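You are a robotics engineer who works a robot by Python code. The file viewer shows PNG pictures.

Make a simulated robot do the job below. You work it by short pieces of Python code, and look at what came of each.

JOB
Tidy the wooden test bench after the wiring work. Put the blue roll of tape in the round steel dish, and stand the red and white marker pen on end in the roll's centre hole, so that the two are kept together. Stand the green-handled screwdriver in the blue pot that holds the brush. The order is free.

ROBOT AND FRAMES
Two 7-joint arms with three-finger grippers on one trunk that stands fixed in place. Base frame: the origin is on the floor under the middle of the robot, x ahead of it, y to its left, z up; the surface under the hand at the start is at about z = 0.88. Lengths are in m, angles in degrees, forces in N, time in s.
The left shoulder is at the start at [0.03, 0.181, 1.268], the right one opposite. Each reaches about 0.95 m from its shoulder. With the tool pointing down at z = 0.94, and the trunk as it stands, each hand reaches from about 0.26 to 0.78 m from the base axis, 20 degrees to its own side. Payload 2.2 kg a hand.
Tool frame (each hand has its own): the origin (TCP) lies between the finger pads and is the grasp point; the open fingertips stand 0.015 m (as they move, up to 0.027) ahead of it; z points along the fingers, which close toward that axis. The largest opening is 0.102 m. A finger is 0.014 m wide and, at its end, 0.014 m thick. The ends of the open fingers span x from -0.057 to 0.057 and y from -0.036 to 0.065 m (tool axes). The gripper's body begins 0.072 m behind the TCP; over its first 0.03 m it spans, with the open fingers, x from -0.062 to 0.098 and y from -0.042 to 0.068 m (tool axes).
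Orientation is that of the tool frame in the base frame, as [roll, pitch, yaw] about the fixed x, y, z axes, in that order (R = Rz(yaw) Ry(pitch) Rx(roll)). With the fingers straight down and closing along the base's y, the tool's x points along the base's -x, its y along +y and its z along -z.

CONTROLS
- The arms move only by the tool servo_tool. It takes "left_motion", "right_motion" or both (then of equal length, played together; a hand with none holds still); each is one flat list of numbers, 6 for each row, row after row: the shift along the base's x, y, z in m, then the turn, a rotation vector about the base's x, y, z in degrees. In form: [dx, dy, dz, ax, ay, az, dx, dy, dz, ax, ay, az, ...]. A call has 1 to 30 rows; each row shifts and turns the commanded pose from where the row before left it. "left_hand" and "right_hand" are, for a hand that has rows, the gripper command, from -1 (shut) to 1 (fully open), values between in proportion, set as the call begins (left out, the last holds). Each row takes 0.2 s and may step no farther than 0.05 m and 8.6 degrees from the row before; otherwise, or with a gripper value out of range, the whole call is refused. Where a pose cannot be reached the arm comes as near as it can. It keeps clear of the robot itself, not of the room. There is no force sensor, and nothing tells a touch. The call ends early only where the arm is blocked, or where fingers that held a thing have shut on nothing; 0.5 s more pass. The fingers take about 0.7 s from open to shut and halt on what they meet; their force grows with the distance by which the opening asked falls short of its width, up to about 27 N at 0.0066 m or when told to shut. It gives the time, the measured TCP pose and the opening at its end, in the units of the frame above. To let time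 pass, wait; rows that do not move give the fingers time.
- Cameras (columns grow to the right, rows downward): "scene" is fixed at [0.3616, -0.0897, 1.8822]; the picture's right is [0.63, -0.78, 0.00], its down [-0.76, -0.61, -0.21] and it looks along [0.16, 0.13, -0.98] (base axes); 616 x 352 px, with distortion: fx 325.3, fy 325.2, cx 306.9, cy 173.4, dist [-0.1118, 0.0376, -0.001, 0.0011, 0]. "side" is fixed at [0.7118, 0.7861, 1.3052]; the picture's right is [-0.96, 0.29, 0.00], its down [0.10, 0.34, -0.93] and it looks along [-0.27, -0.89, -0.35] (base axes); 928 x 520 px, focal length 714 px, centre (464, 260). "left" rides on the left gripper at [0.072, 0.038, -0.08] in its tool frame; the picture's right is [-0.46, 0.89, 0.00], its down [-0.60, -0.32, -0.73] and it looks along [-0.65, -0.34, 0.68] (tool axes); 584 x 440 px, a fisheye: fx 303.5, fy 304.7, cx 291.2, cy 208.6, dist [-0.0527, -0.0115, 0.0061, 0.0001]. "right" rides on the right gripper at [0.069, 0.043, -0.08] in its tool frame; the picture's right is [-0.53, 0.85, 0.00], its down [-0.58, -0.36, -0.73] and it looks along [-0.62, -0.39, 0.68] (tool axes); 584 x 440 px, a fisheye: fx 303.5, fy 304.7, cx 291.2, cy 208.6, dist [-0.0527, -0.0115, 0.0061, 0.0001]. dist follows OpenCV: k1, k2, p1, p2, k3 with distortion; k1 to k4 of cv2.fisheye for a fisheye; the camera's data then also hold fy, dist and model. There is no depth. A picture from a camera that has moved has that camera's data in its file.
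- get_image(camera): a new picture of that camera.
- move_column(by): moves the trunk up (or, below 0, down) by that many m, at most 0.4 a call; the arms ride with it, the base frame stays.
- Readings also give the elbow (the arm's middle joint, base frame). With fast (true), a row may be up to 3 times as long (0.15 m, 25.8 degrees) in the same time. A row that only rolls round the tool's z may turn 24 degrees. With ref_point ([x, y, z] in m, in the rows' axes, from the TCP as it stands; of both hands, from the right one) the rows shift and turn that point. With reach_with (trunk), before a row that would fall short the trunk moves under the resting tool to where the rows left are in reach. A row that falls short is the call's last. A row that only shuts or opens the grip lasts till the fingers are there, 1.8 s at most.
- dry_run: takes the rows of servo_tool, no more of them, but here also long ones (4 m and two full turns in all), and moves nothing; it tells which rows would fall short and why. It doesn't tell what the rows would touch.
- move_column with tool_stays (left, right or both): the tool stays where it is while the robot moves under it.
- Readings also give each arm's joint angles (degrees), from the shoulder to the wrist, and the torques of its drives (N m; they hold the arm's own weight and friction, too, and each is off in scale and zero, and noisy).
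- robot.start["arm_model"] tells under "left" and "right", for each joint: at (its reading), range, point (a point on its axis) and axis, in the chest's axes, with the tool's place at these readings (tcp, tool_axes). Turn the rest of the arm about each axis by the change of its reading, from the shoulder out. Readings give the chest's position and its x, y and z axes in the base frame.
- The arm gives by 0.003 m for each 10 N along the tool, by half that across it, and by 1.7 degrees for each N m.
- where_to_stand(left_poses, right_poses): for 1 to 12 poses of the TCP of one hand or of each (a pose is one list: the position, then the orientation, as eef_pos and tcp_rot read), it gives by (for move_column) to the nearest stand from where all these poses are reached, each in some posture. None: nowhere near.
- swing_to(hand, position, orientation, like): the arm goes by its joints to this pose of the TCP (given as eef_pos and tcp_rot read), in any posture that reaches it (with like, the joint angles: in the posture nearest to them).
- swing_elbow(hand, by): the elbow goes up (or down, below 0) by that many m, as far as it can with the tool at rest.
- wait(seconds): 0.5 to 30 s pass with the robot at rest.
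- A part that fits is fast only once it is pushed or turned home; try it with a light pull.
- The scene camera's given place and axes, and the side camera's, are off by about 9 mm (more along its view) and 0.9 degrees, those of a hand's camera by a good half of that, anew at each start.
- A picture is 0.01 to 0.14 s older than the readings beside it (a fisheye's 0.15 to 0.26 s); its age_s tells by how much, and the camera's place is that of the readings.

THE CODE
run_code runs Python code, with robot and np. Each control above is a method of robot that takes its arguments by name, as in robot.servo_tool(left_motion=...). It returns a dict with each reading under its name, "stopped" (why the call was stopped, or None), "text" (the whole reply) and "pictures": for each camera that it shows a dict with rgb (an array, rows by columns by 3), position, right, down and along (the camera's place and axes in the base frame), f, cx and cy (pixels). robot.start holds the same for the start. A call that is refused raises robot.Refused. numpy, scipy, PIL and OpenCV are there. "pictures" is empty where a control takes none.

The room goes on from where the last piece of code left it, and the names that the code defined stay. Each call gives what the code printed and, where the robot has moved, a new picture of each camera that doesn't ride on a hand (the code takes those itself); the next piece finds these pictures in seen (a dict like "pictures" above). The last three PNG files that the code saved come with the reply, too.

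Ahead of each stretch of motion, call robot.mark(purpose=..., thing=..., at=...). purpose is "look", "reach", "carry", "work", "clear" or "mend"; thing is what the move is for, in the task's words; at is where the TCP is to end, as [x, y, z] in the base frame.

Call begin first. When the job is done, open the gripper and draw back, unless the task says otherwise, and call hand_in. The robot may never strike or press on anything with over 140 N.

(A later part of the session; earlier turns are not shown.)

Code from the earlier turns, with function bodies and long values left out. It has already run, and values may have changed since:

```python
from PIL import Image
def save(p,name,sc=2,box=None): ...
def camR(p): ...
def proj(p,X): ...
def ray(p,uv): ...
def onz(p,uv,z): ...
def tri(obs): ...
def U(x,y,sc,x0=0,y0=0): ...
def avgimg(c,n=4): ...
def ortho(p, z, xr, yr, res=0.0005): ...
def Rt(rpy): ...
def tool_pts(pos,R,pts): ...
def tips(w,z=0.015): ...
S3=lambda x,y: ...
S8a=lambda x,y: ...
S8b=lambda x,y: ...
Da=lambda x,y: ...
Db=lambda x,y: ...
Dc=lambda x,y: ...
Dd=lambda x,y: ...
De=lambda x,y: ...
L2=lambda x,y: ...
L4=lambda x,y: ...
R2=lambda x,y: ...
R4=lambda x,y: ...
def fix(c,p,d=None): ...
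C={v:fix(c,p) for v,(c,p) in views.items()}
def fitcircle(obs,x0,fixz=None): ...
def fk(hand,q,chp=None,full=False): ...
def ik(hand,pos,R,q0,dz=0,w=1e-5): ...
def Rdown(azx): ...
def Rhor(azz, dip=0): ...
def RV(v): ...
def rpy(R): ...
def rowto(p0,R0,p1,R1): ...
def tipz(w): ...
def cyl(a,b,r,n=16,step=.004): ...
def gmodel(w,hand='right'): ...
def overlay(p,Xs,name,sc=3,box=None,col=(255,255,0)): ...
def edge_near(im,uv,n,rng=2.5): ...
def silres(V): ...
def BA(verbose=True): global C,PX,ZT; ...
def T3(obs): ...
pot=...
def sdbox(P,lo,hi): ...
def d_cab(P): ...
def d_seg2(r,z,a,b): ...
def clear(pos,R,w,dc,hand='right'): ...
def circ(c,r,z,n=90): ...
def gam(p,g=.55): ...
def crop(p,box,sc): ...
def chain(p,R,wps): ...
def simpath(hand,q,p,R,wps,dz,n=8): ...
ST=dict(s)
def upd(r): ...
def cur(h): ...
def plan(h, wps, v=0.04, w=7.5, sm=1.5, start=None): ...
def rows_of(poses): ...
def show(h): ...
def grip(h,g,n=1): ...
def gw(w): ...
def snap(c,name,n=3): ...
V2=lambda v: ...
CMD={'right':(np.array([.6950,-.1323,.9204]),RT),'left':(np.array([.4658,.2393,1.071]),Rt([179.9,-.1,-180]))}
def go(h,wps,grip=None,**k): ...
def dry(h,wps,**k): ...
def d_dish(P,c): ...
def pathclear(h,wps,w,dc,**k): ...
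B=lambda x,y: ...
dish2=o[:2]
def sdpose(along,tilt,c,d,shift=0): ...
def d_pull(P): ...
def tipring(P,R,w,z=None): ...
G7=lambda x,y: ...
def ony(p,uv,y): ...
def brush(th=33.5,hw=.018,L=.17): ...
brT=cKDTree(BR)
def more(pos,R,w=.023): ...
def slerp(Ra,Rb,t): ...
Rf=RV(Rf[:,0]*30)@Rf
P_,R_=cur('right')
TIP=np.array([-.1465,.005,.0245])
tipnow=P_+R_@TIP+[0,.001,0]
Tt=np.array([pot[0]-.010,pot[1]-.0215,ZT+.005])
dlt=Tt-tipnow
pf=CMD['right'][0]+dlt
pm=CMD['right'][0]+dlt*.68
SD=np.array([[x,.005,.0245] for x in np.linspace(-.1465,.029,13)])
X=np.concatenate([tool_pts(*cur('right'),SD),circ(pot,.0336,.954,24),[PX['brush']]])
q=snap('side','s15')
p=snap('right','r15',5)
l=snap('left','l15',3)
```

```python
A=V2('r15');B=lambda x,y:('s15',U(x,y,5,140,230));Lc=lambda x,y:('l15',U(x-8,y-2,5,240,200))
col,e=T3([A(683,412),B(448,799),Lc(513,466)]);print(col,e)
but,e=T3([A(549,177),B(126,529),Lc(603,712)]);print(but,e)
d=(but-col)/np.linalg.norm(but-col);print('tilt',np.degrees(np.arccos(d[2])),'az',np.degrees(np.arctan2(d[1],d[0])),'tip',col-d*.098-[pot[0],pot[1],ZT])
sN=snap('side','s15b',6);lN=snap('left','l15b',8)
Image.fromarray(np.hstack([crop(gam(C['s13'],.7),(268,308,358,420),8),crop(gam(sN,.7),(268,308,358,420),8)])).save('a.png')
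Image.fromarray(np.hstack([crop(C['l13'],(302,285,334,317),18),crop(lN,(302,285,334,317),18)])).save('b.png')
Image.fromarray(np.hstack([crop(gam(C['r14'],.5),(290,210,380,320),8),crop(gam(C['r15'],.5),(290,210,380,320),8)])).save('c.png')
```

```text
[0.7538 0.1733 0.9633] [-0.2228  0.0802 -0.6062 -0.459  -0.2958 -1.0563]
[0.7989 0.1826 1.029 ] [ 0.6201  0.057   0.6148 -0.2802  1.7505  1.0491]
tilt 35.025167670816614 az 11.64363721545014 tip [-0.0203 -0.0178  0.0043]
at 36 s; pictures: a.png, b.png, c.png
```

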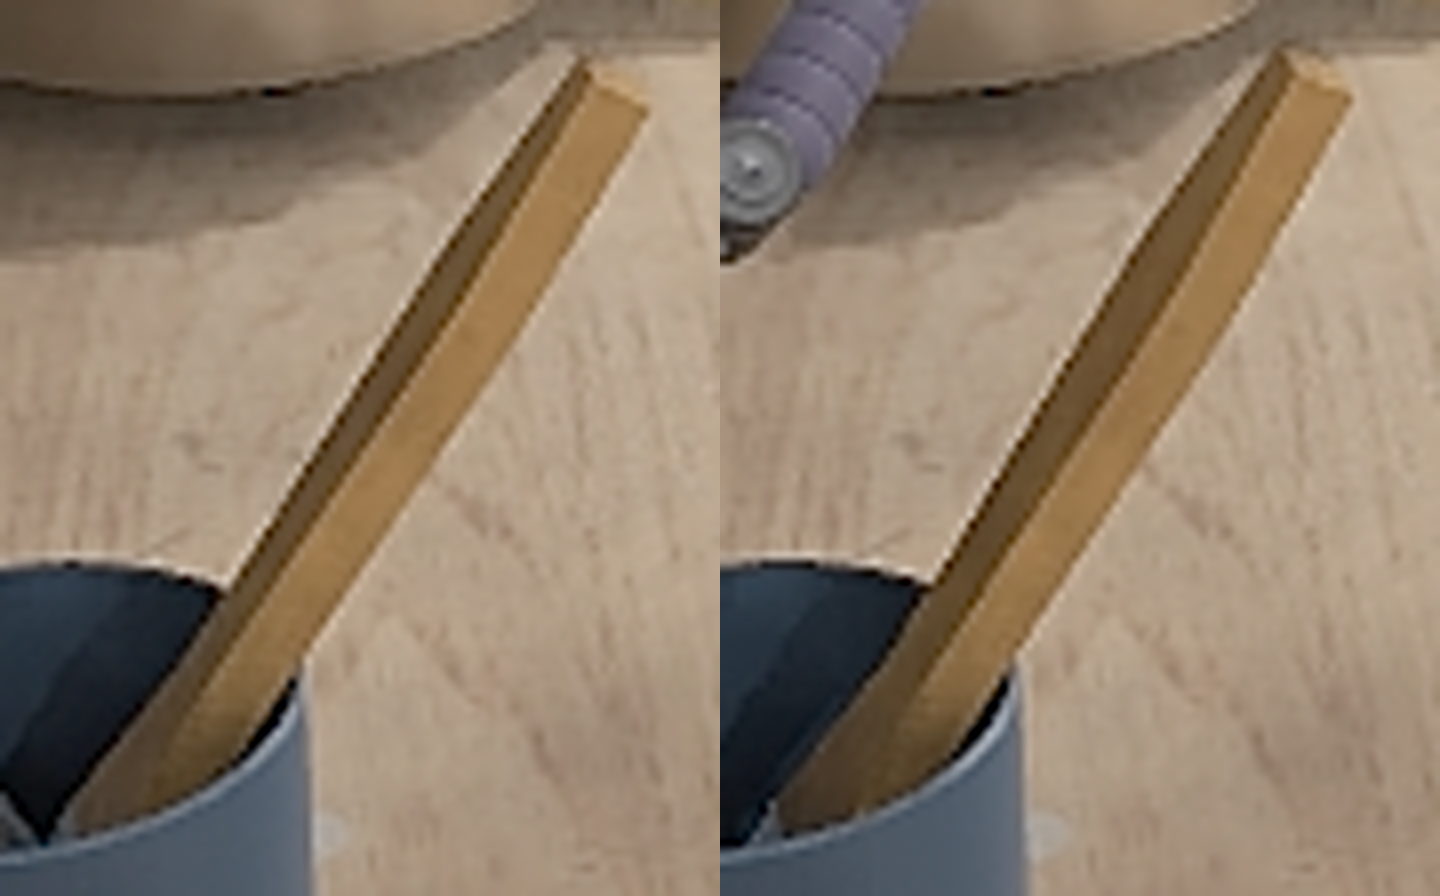

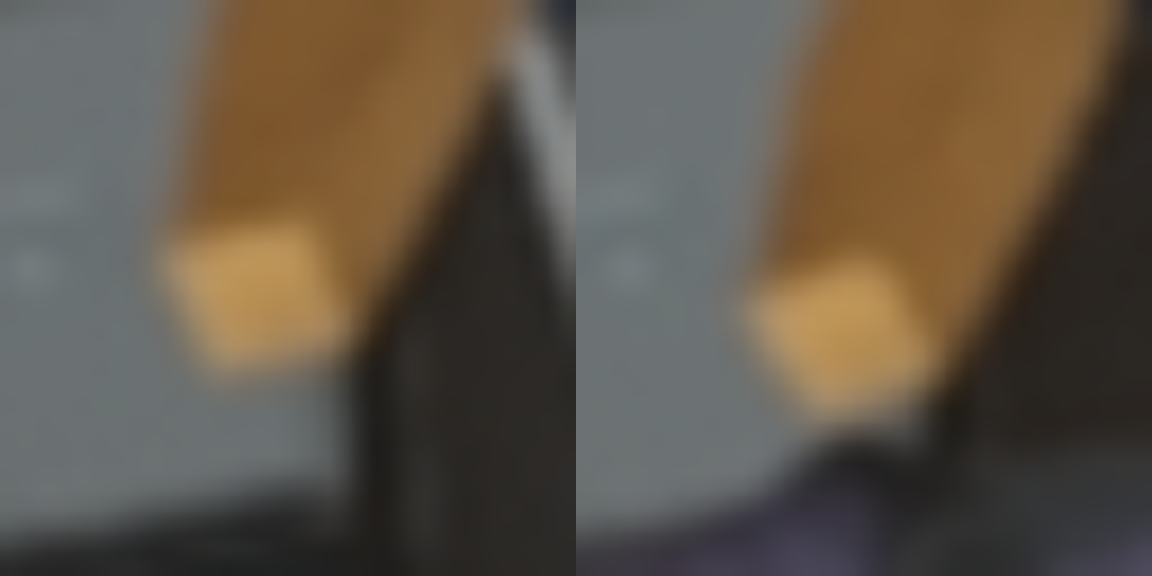

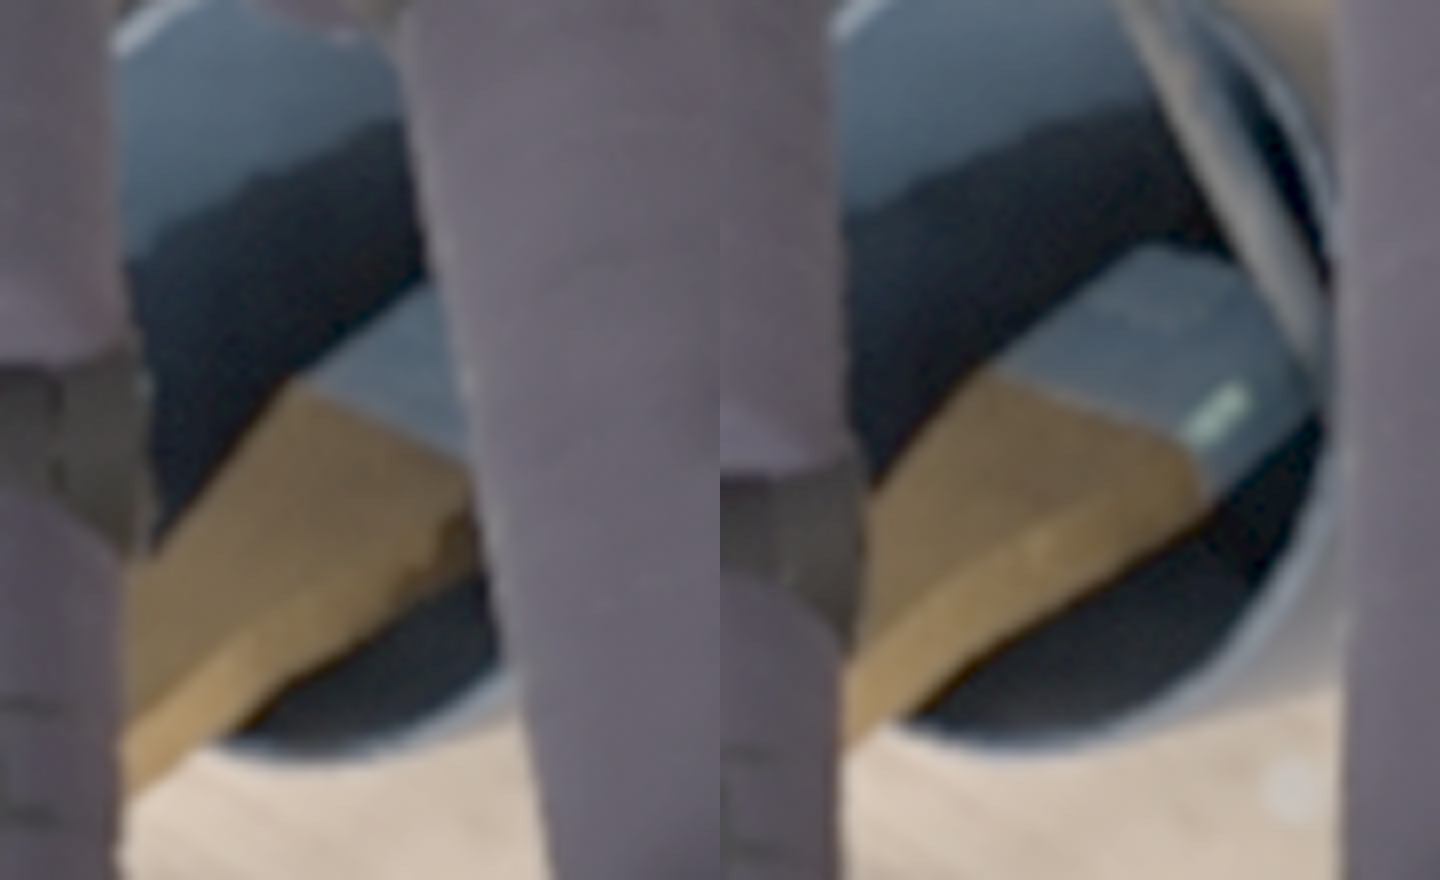

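```python
mb=T3([Db(426,845),L4(1034,341),S8b(922,549)])[0];mc=T3([L4(630,217),S8b(925,885),Db(692,584)])[0];mr=T3([L4(777,256),S8b(925,760)])[0]
md=(mc-mb)*[1,1,0];ML=np.linalg.norm(md);md/=ML;maz=np.degrees(np.arctan2(md[1],md[0]))%360;print(mb,mc,mr,ML,maz,(mr-mb)@md)
save(lN,'a.png',2);save(sN,'b.png',10,(435,385,545,490))
pr,Rr=CMD['right']
wr=[(pr-Rr[:,2]*.05+[0,-.005,.015],Rr,.025),(np.array([.62,-.03,1.11]),slerp(Rr,Rdown(270),.3)),(np.array([.50,-.36,1.09]),Rdown(270))]
poses=plan('right',wr,start=CMD['right'],sm=2);q=np.array(ST['right_joint angles'])
for P_,R_ in poses:
    q,e=ik('right',P_,R_,q,-.1,1e-4);m=more(P_,R_,.048);print(P_,{k:m[k] for k in('brush','rim','cab','left')},q.round(0))
dry('right',wr,sm=2)
```

```text
[0.5574 0.2511 0.8887] [0.457  0.1594 0.8873] [0.4934 0.1921 0.8887] 0.13604594354189592 222.4190315757417 0.08705240805933298
[0.7569 0.1594 1.0254] {'brush': 40, 'rim': 34, 'cab': 40, 'left': 146} [ -16.   42.   66.   15. -105.  -17.  -90.]
[0.7534 0.1554 1.0291] {'brush': 41, 'rim': 38, 'cab': 41, 'left': 146} [ -16.   40.   68.   16. -105.  -17.  -90.]
[0.7433 0.1437 1.0399] {'brush': 45, 'rim': 50, 'cab': 46, 'left': 147} [ -15.   35.   72.   17. -104.  -17.  -91.]
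[0.7294 0.1273 1.0537] {'brush': 53, 'rim': 63, 'cab': 56, 'left': 149} [ -15.   28.   76.   20. -104.  -17.  -91.]
[0.7126 0.1047 1.0653] {'brush': 62, 'rim': 77, 'cab': 63, 'left': 153} [ -14.   19.   80.   25. -103.  -15.  -89.]
[0.693  0.0763 1.0751] {'brush': 76, 'rim': 99, 'cab': 83, 'left': 157} [ -14.   10.   82.   34. -102.  -11.  -85.]
[0.6742 0.0488 1.0841] {'brush': 96, 'rim': 125, 'cab': 104, 'left': 167} [ -14.    3.   80.   45. -101.   -6.  -81.]
[0.6543 0.0199 1.0936] {'brush': 124, 'rim': 156, 'cab': 124, 'left': 175} [-14.  -2.  75.  58. -99.  -2. -77.]
[ 0.6346 -0.009   1.1029] {'brush': 155, 'rim': 187, 'cab': 140, 'left': 188} [-14.  -3.  66.  71. -95.   2. -75.]
[ 0.6186 -0.0371  1.1081] {'brush': 184, 'rim': 215, 'cab': 153, 'left': 197} [-13.  -3.  56.  82. -89.   6. -75.]
[ 0.6075 -0.0643  1.1079] {'brush': 211, 'rim': 239, 'cab': 162, 'left': 209} [-12.  -0.  46.  90. -82.   9. -77.]
[ 0.5977 -0.0913  1.1063] {'brush': 238, 'rim': 261, 'cab': 172, 'left': 223} [-11.   2.  38.  96. -73.  12. -81.]
[ 0.5879 -0.1182  1.1047] {'brush': 264, 'rim': 285, 'cab': 182, 'left': 238} [ -9.   4.  32. 100. -63.  15. -86.]
[ 0.5781 -0.1452  1.103 ] {'brush': 291, 'rim': 310, 'cab': 191, 'left': 254} [ -8.   5.  28. 102. -54.  19. -90.]
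[ 0.5683 -0.1721  1.1014] {'brush': 319, 'rim': 335, 'cab': 202, 'left': 271} [ -6.   5.  25. 103. -47.  24. -93.]
[ 0.5585 -0.199   1.0998] {'brush': 347, 'rim': 361, 'cab': 212, 'left': 289} [ -3.   6.  23. 103. -41.  28. -94.]
[ 0.5487 -0.226   1.0981] {'brush': 375, 'rim': 387, 'cab': 223, 'left': 306} [ -1.   6.  21. 102. -37.  33. -95.]
[ 0.5394 -0.2516  1.0966] {'brush': 401, 'rim': 412, 'cab': 235, 'left': 324} [  2.   7.  20. 101. -33.  38. -95.]
[ 0.5296 -0.2785  1.0949] {'brush': 430, 'rim': 439, 'cab': 252, 'left': 344} [  4.   8.  18.  99. -30.  43. -95.]
[ 0.5198 -0.3054  1.0933] {'brush': 458, 'rim': 467, 'cab': 268, 'left': 365} [  7.   9.  17.  97. -27.  48. -94.]
[ 0.51   -0.3324  1.0917] {'brush': 485, 'rim': 495, 'cab': 277, 'left': 388} [ 11.  11.  15.  94. -25.  53. -94.]
[ 0.5026 -0.3529  1.0904] {'brush': 506, 'rim': 516, 'cab': 285, 'left': 406} [ 13.  12.  14.  92. -23.  57. -93.]
[ 0.5  -0.36  1.09] {'brush': 514, 'rim': 523, 'cab': 288, 'left': 413} [ 14.  13.  14.  91. -23.  59. -92.]
every row is in reach
at 36 s; pictures: scene, side, a.png, b.png
```

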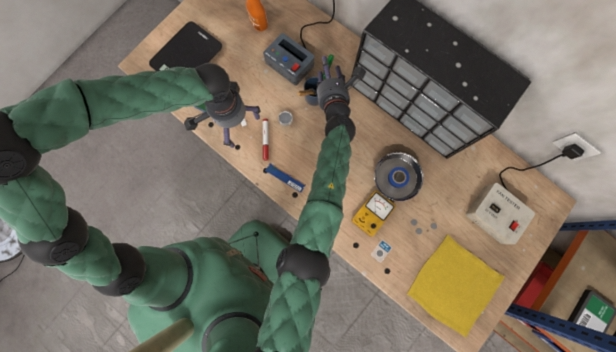

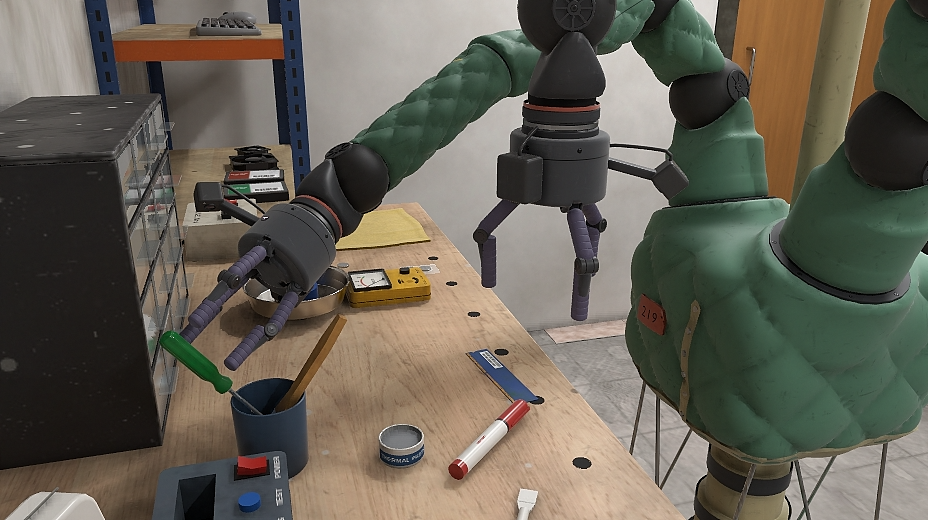

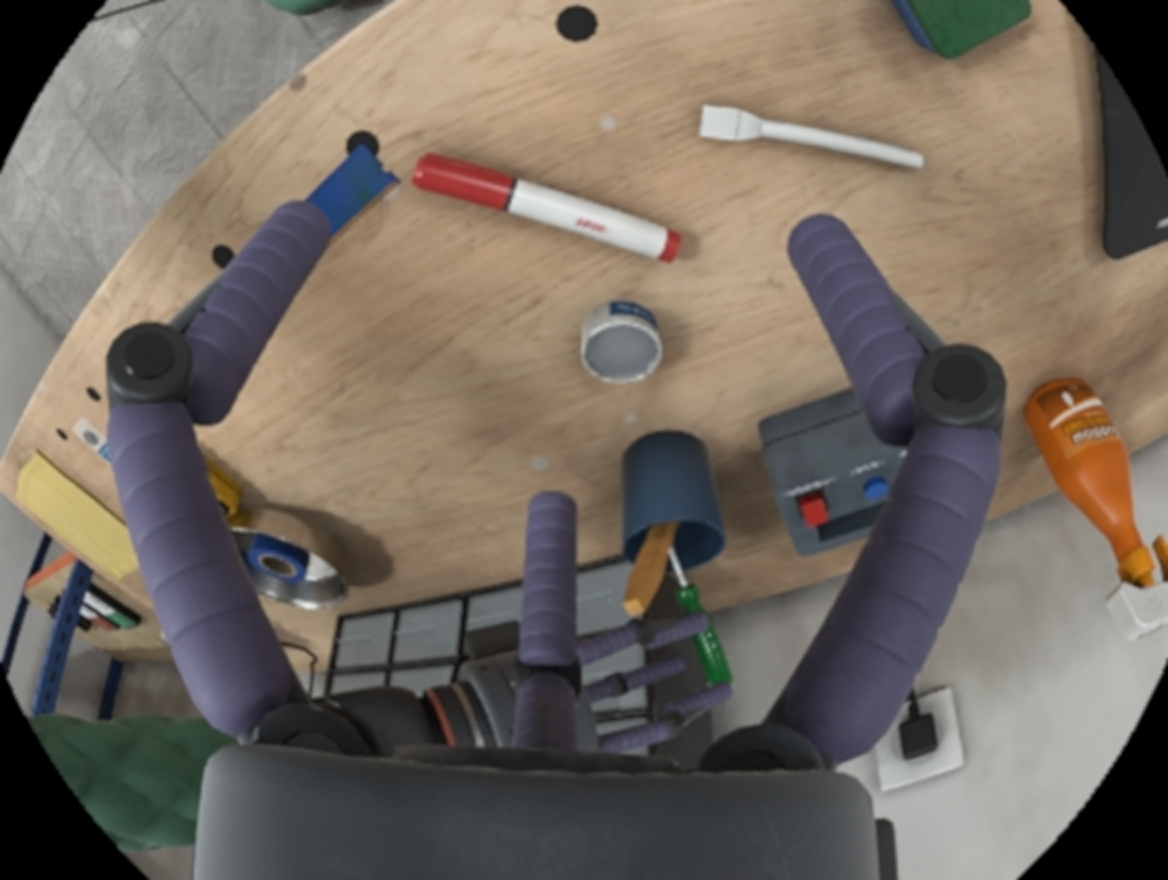

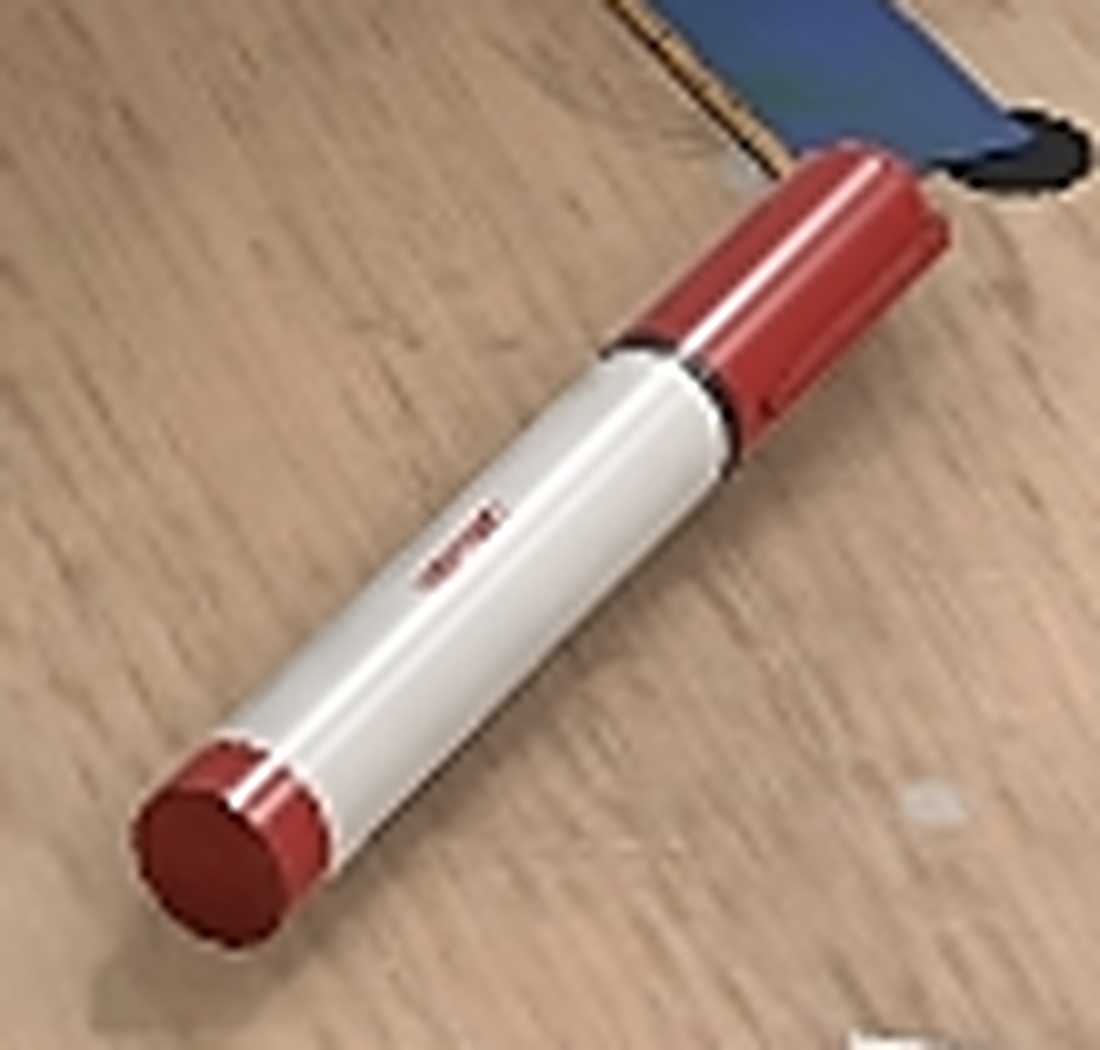

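```python
robot.mark(purpose='clear',thing='green-handled screwdriver',at=[.50,-.36,1.09])
go('right',wr,sm=2,grip=gw(.06))
Rm=Rdown(maz);GA=.085
pm=mb+md*GA-Rm[:,1]*.0055;pm[2]=.9075
robot.mark(purpose='reach',thing='red and white marker pen',at=[float(x) for x in pm])
go('left',[(pm+[0,0,.07],Rm),(pm+[0,0,.035],Rm,.02)],grip=gw(.054))
l=snap('left','l16');q=snap('side','s16');p=snap('right','r16',5);o=snap('scene','c16',5)
X=np.concatenate([np.linspace(mb,mc,15),tipring(*cur('left'),ST['left_gripper_width']),tipring(pm,Rm,ST['left_gripper_width'])[::2],np.array(list(PX.values()))])
overlay(l,X,'a.png',2);overlay(q,X,'b.png',5,(400,300,620,500));save(p,'c.png',2)
```

```text
right 41.3 [0.4999, -0.3598, 1.0891] [-179.9, 0.2, -89.6] w 0.058 q [13.9, 17.1, 4.4, 97.6, -23.0, 57.8, -92.4] tq [-7.58, -21.91, -18.49, -7.21, 0.26, 0.02, 0.1] stopped None
 rows 22 err mm [-0.1  0.2 -0.9] deg [ 0.2003 -0.0993  0.3998]
left 44.3 [0.4971, 0.1894, 0.9447] [-179.7, 0.2, -137.4] w 0.0521 q [0.8, 26.2, 17.6, 102.5, -33.5, 37.9, 69.2] tq [-7.03, -18.56, -12.5, -3.26, 0.23, 0.08, -0.23] stopped None
 rows 9 err mm [-1.2896 -0.3446  2.2   ] deg [-0.086  -0.3501  0.1804]
at 44 s; pictures: scene, side, a.png, b.png, c.png
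```

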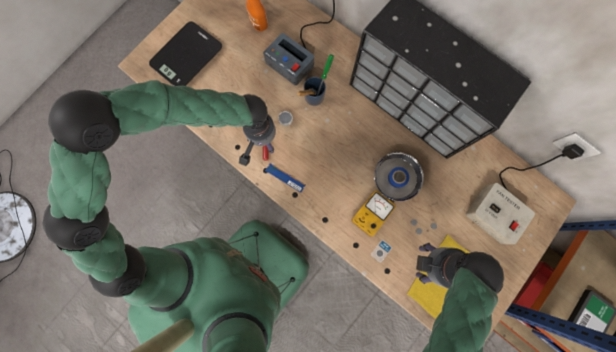

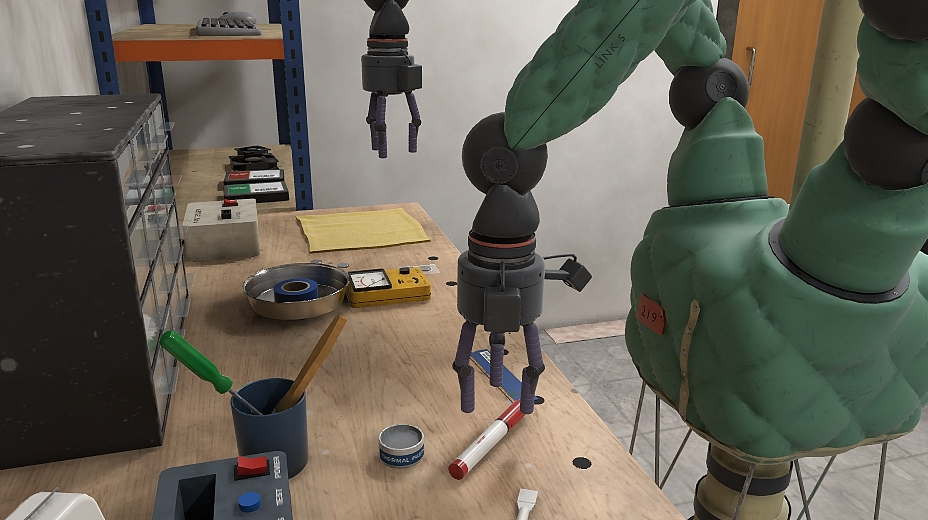

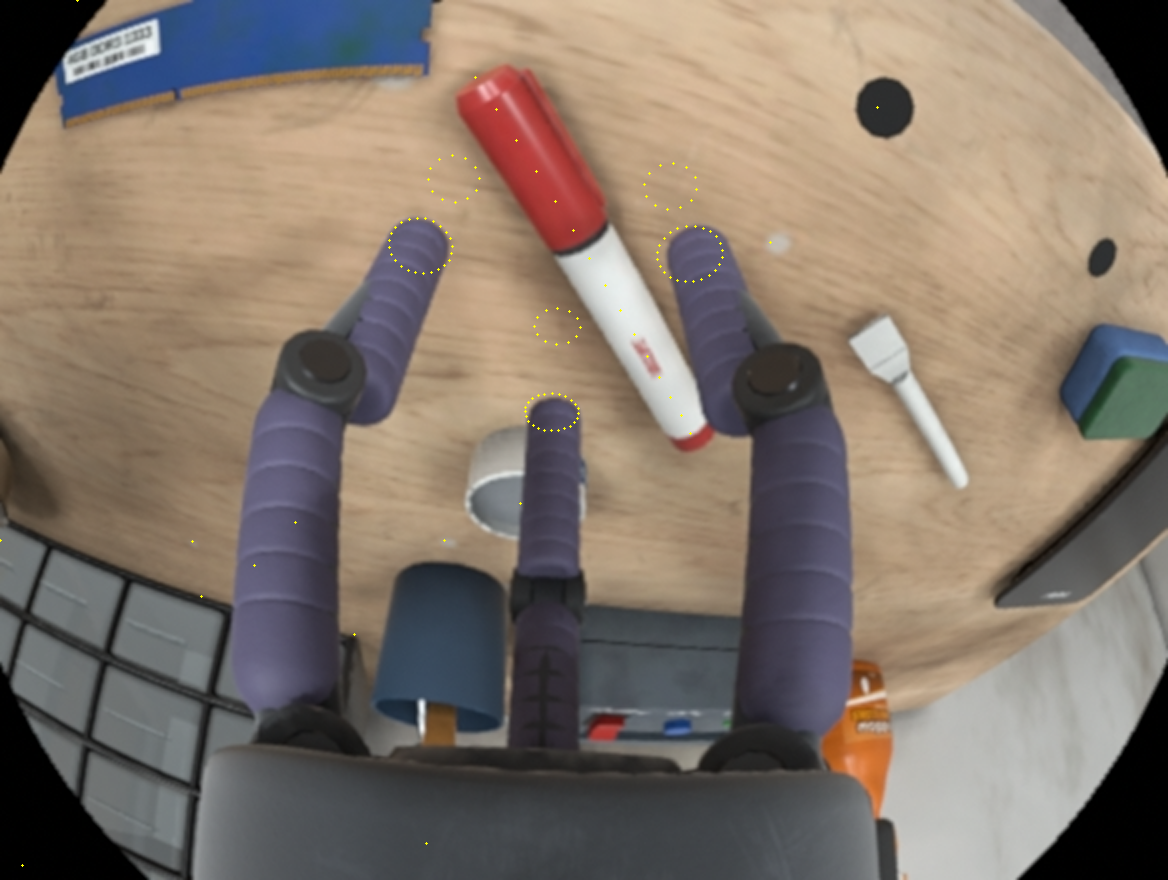

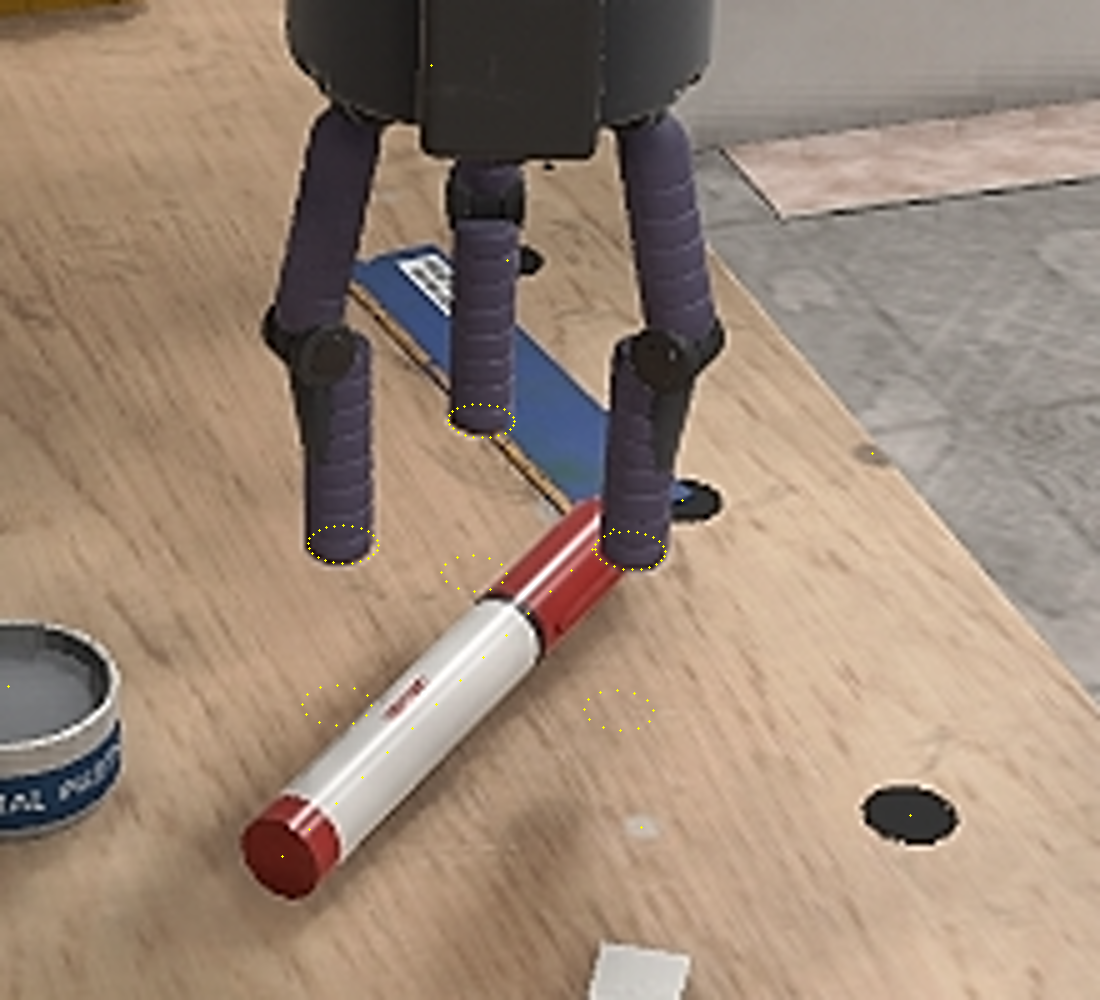

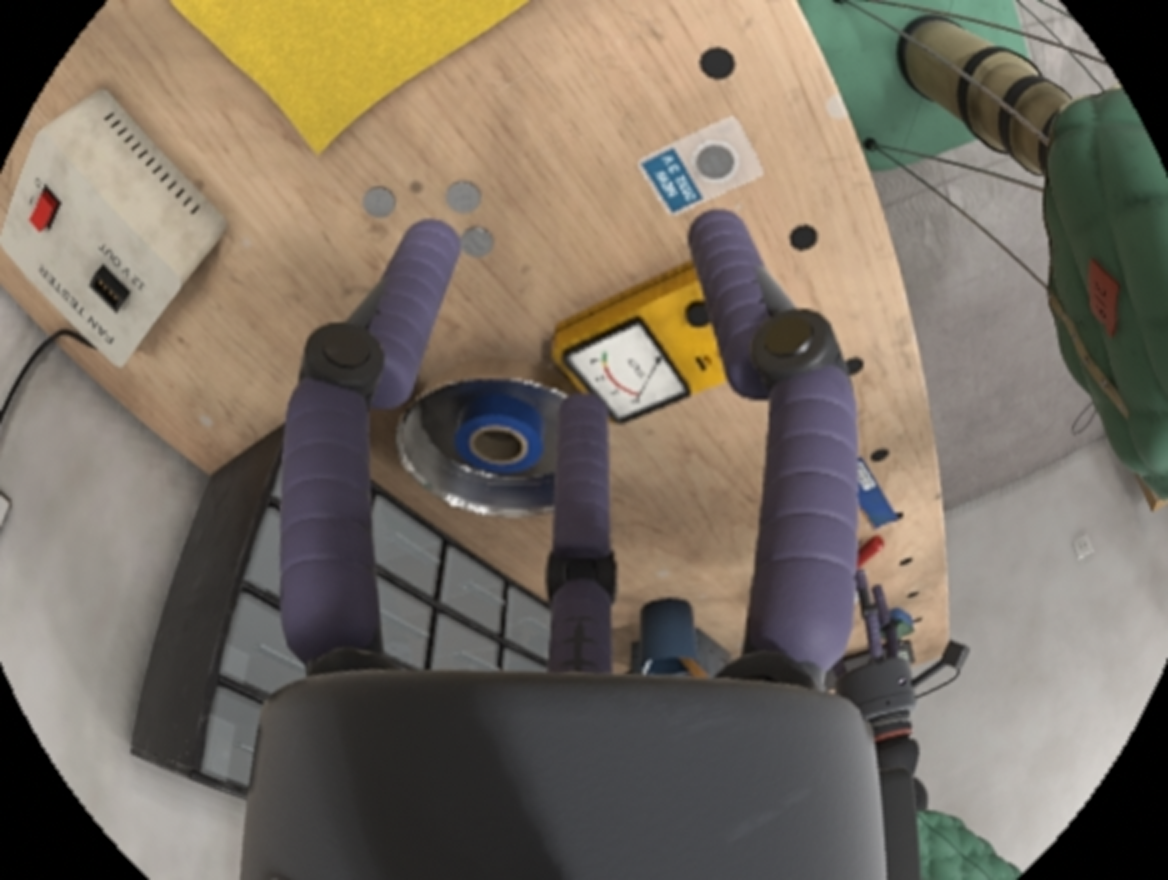

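```python
go('left',[(pm+[.0005,0,-.0005],Rm,.015)])
grip('left',gw(.0255))
l=snap('left','l17');q=snap('side','s17')
X=np.concatenate([np.linspace(mb,mc,15),tipring(*cur('left'),ST['left_gripper_width'])])
overlay(l,X,'a.png',2);overlay(q,X,'b.png',5,(400,300,620,500))
Image.fromarray(np.hstack([crop(C['s16'],(266,262,326,322),8),crop(C['r16'],(220,190,280,250),8),crop(C['c16'],(369,146,429,206),8)])).save('c.png')
```

```text
left 45.5 [0.4973, 0.1897, 0.909] [-179.7, 0.1, -137.4] w 0.0521 q [2.2, 29.2, 19.7, 101.0, -36.7, 34.5, 71.6] tq [-6.12, -17.97, -12.02, -3.23, 0.04, -0.09, -0.19] stopped None
 rows 4 err mm [-1.5896 -0.0446  2.    ] deg [-0.1536 -0.2764  0.1807]
left 46.5 [0.4974, 0.1899, 0.9088] [-179.8, 0.1, -137.4] w 0.0246 q [2.3, 29.3, 19.7, 100.9, -36.8, 34.5, 71.6] tq [-6.85, -18.63, -11.76, -2.86, 0.16, 0.05, -0.25] stopped None
at 47 s; pictures: scene, side, a.png, b.png, c.png
```

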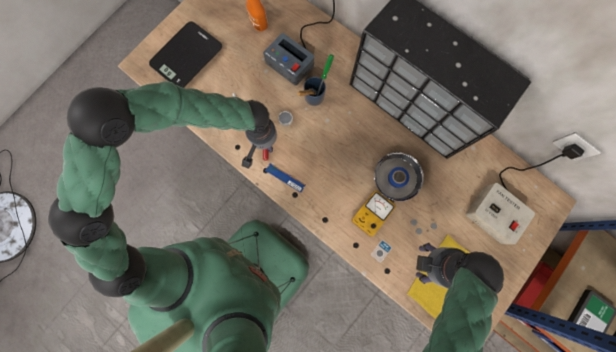

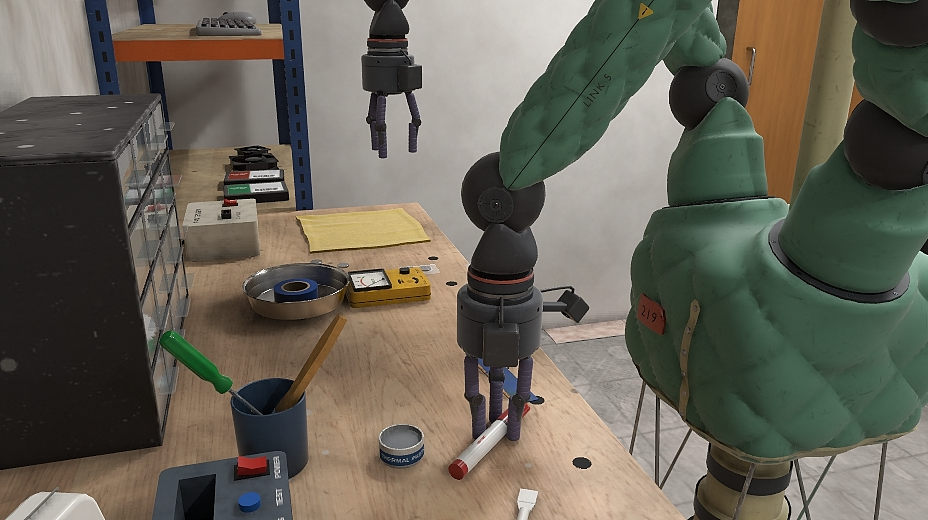

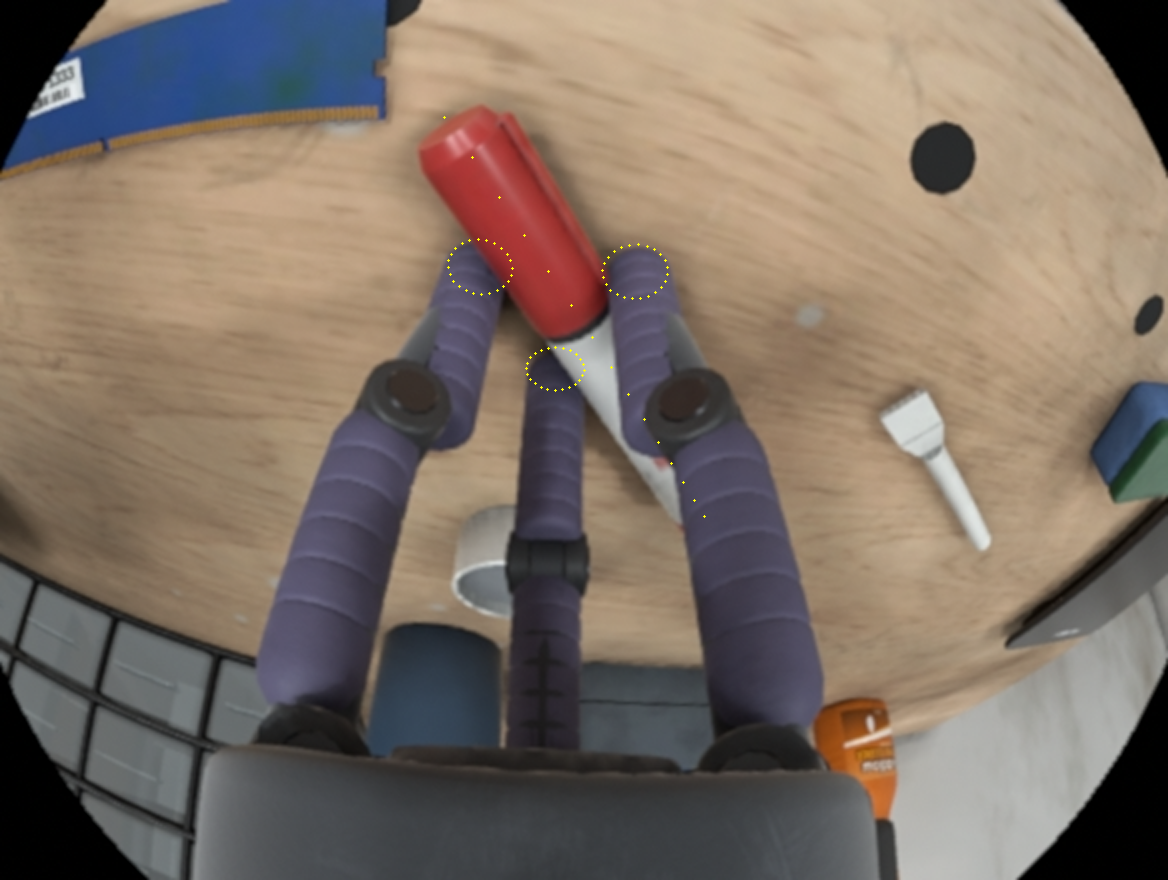

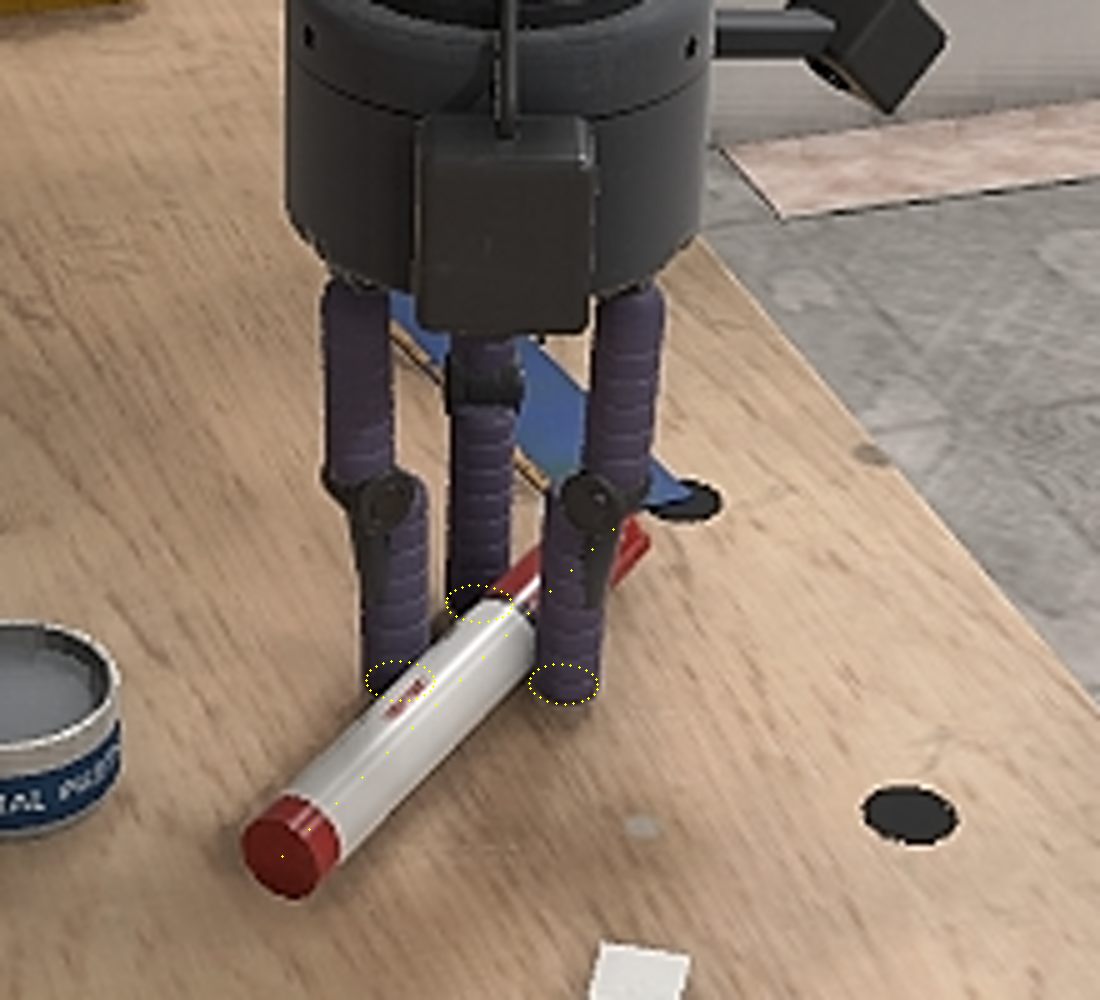

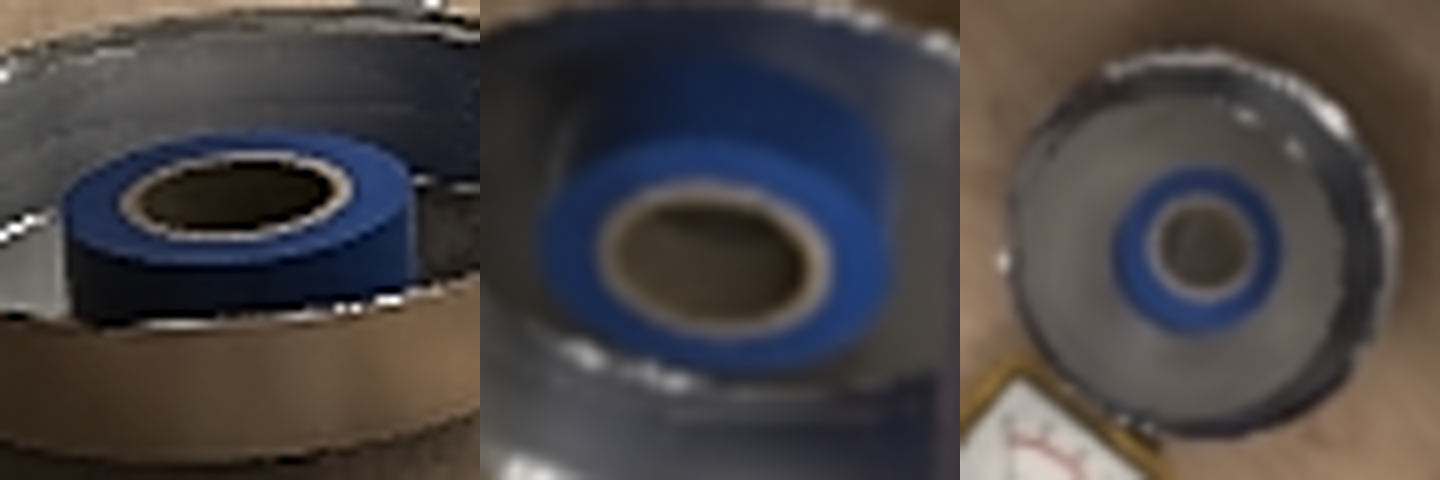

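```python
hole,e=T3([('s16',U(237,196,8,266,262)),('r16',U(235,257,8,220,190)),('c16',U(238,247,8,369,146))]);print(hole,e)
print(T3([('s16',U(237,196,8,266,262)),('c16',U(238,247,8,369,146))]))
P_,R_=cur('left');MB=R_.T@(mb-P_);MC=R_.T@(mc-P_);print(MB,MC)
CMD['left']=(CMD['left'][0]+[-.001,0,.0015],CMD['left'][1])
MB=np.array([-.0855,.0052,.0205])
Rv=Rhor(-62,0);pv=np.array([hole[0],hole[1],.935])-Rv@MB
wl=[(pm+[0,-.005,.045],Rm,.02),(np.array([.54,.09,1.02]),slerp(Rm,Rv,.35)),(pv+[-.012,.025,.03],Rv),(pv,Rv,.015)]
poses=plan('left',wl,start=CMD['left'],sm=2);q=np.array(ST['left_joint angles'])
for P_,R_ in poses:
    q,e=ik('left',P_,R_,q,-.1,1e-4);G=tool_pts(P_,R_,np.concatenate(list(gmodel(.024,'left').values())))
    print(P_,P_+R_@MB,round(brT.query(G)[0].min()*1000),round(G[:,2].min(),3),q.round(0))
pz=np.array([hole[0],hole[1],.8925])-Rv@MB
dry('left',wl+[(pz,Rv)],sm=2);print(clear(pz,Rv,.024,dish2,'left'),clear(pz,Rv,.048,dish2,'left'))
```

```text
[ 0.6735 -0.1907  0.9117] [ 0.2161  0.2509 -0.0592  0.2543  0.4381  0.1728]
(array([ 0.6737, -0.1894,  0.9126]), array([ 0.1252,  0.0351,  0.2049, -0.1861]))
[-0.0856  0.0045  0.0202] [0.0504 0.005  0.0214]
[0.4979 0.1897 0.9085] [0.5575 0.2513 0.888 ] 99 0.882 [  2.  30.  20. 100. -37.  35.  71.]
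[0.4979 0.1892 0.9136] [0.5576 0.2507 0.8931] 100 0.887 [  2.  30.  19. 100. -36.  35.  71.]
[0.4981 0.1875 0.9285] [0.5577 0.249  0.908 ] 102 0.902 [  1.  28.  19. 101. -35.  37.  70.]
[0.4995 0.1829 0.9471] [0.5584 0.2446 0.9254] 100 0.92 [  0.  27.  17. 101. -32.  39.  68.]
[0.5046 0.1706 0.9624] [0.5606 0.2331 0.9357] 95 0.934 [  0.  27.  16. 101. -24.  40.  64.]
[0.5125 0.1527 0.9753] [0.5636 0.2156 0.9408] 89 0.946 [  1.  27.  15.  99. -14.  41.  59.]
[0.5204 0.1347 0.9882] [0.5665 0.1966 0.9459] 85 0.958 [ 1. 28. 14. 98. -4. 42. 55.]
[0.5283 0.1166 1.001 ] [0.5694 0.1765 0.9512] 83 0.97 [ 1. 28. 13. 96.  6. 43. 52.]
[0.5365 0.0982 1.0132] [0.5726 0.1548 0.9563] 83 0.982 [ 2. 29. 13. 95. 15. 44. 49.]
[0.5465 0.077  1.0211] [0.5778 0.1294 0.9576] 83 0.989 [ 2. 30. 13. 94. 24. 45. 46.]
[0.5582 0.0532 1.0248] [0.5848 0.1003 0.9552] 83 0.993 [ 2. 31. 14. 93. 33. 45. 43.]
[0.5702 0.0291 1.0279] [0.5924 0.0699 0.9531] 86 0.996 [ 2. 33. 15. 91. 43. 45. 40.]
[0.5815 0.0062 1.0309] [0.6    0.0403 0.9518] 83 1.0 [ 1. 34. 17. 90. 52. 45. 36.]
[ 0.5935 -0.0179  1.034 ] [0.6083 0.0084 0.9513] 83 1.004 [ 0. 36. 18. 88. 63. 46. 33.]
[ 0.6054 -0.042   1.0371] [ 0.6172 -0.024   0.9517] 82 1.008 [-0. 38. 20. 87. 73. 47. 29.]
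[ 0.6174 -0.0661  1.0403] [ 0.6265 -0.0568  0.9532] 79 1.004 [-2. 40. 22. 85. 84. 48. 25.]
[ 0.6293 -0.0903  1.0434] [ 0.6365 -0.09    0.9556] 78 0.998 [-3. 42. 24. 83. 94. 51. 21.]
[ 0.6412 -0.1144  1.0465] [ 0.6471 -0.1233  0.9591] 80 0.993 [ -5.  44.  26.  80. 104.  53.  19.]
[ 0.6522 -0.1365  1.0478] [ 0.6574 -0.1534  0.9615] 88 0.989 [ -7.  47.  27.  78. 113.  56.  17.]
[ 0.6595 -0.1514  1.0423] [ 0.6645 -0.1718  0.9568] 96 0.981 [ -9.  50.  27.  76. 117.  57.  16.]
[ 0.664  -0.1608  1.0317] [ 0.669  -0.1813  0.9462] 99 0.97 [ -9.  52.  27.  73. 118.  57.  16.]
[ 0.6673 -0.1677  1.0234] [ 0.6724 -0.1883  0.9379] 102 0.962 [ -9.  54.  26.  72. 118.  57.  16.]
[ 0.6685 -0.1701  1.0205] [ 0.6735 -0.1907  0.935 ] 103 0.959 [-10.  55.  26.  71. 118.  57.  16.]
every row is in reach
{'cab': ('f1', np.float64(133.0)), 'pull': ('f2', np.float64(118.1)), 'dish': ('body', np.float64(20.9)), 'table': ('box', np.float64(37.5))} {'cab': ('f2', np.float64(127.6)), 'pull': ('f2', np.float64(113.2)), 'dish': ('p1', np.float64(19.1)), 'table': ('box', np.float64(37.5))}
at 47 s; pictures: scene, side
```

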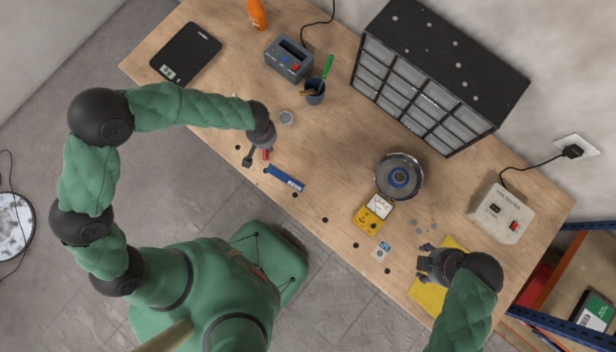

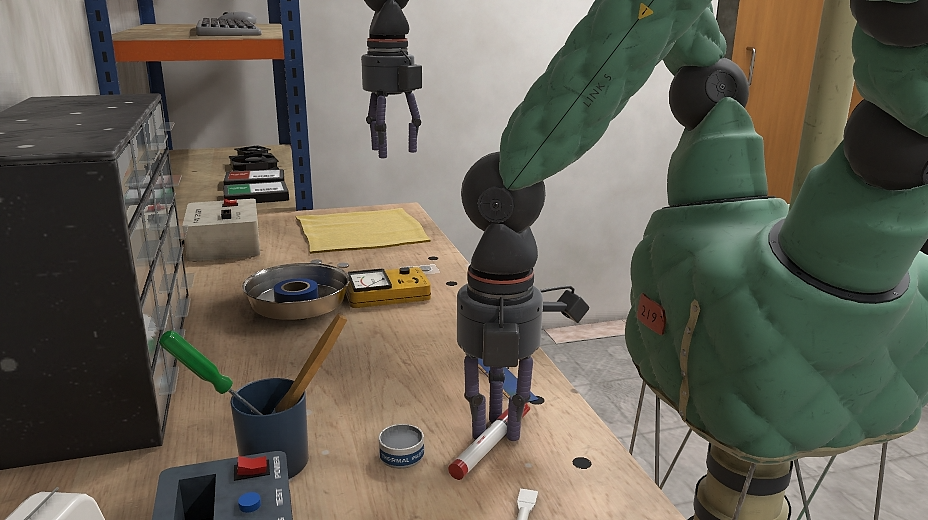

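```python
grip('left',gw(.022))
assert ST['left_gripper_width']>.0215
robot.mark(purpose='carry',thing='red and white marker pen',at=[float(x) for x in pz])
go('left',wl,sm=2)
l=snap('left','l18');q=snap('side','s18');p=snap('right','r18',6);o=snap('scene','c18',6)
MK=np.array([MB+[t,0,0] for t in np.linspace(0,.136,9)])
X=np.concatenate([tool_pts(*cur('left'),MK),circ(hole,.017,hole[2],24)])
overlay(l,X,'a.png',2);overlay(q,X,'b.png',6,(230,160,400,330));overlay(p,X,'c.png',7,(180,180,320,350))
```

```text
left 47.5 [0.4972, 0.1898, 0.9088] [-179.9, 0.0, -137.4] w 0.0238 q [2.2, 29.3, 19.7, 100.9, -36.8, 34.7, 71.7] tq [-6.63, -18.37, -11.39, -2.35, 0.14, 0.01, -0.23] stopped None
left 52.3 [0.6673, -0.1713, 1.022] [-149.2, -89.8, -92.7] w 0.0237 q [-9.8, 53.5, 27.4, 71.6, 118.3, 56.8, 15.3] tq [-9.11, -24.12, -14.33, -4.34, 0.63, 1.52, -0.24] stopped None
 rows 22 err mm [-1.1805 -1.1885  1.5   ] deg [ 0.1998 -0.0096  0.1   ]
at 52 s; pictures: scene, side, a.png, b.png, c.png
```

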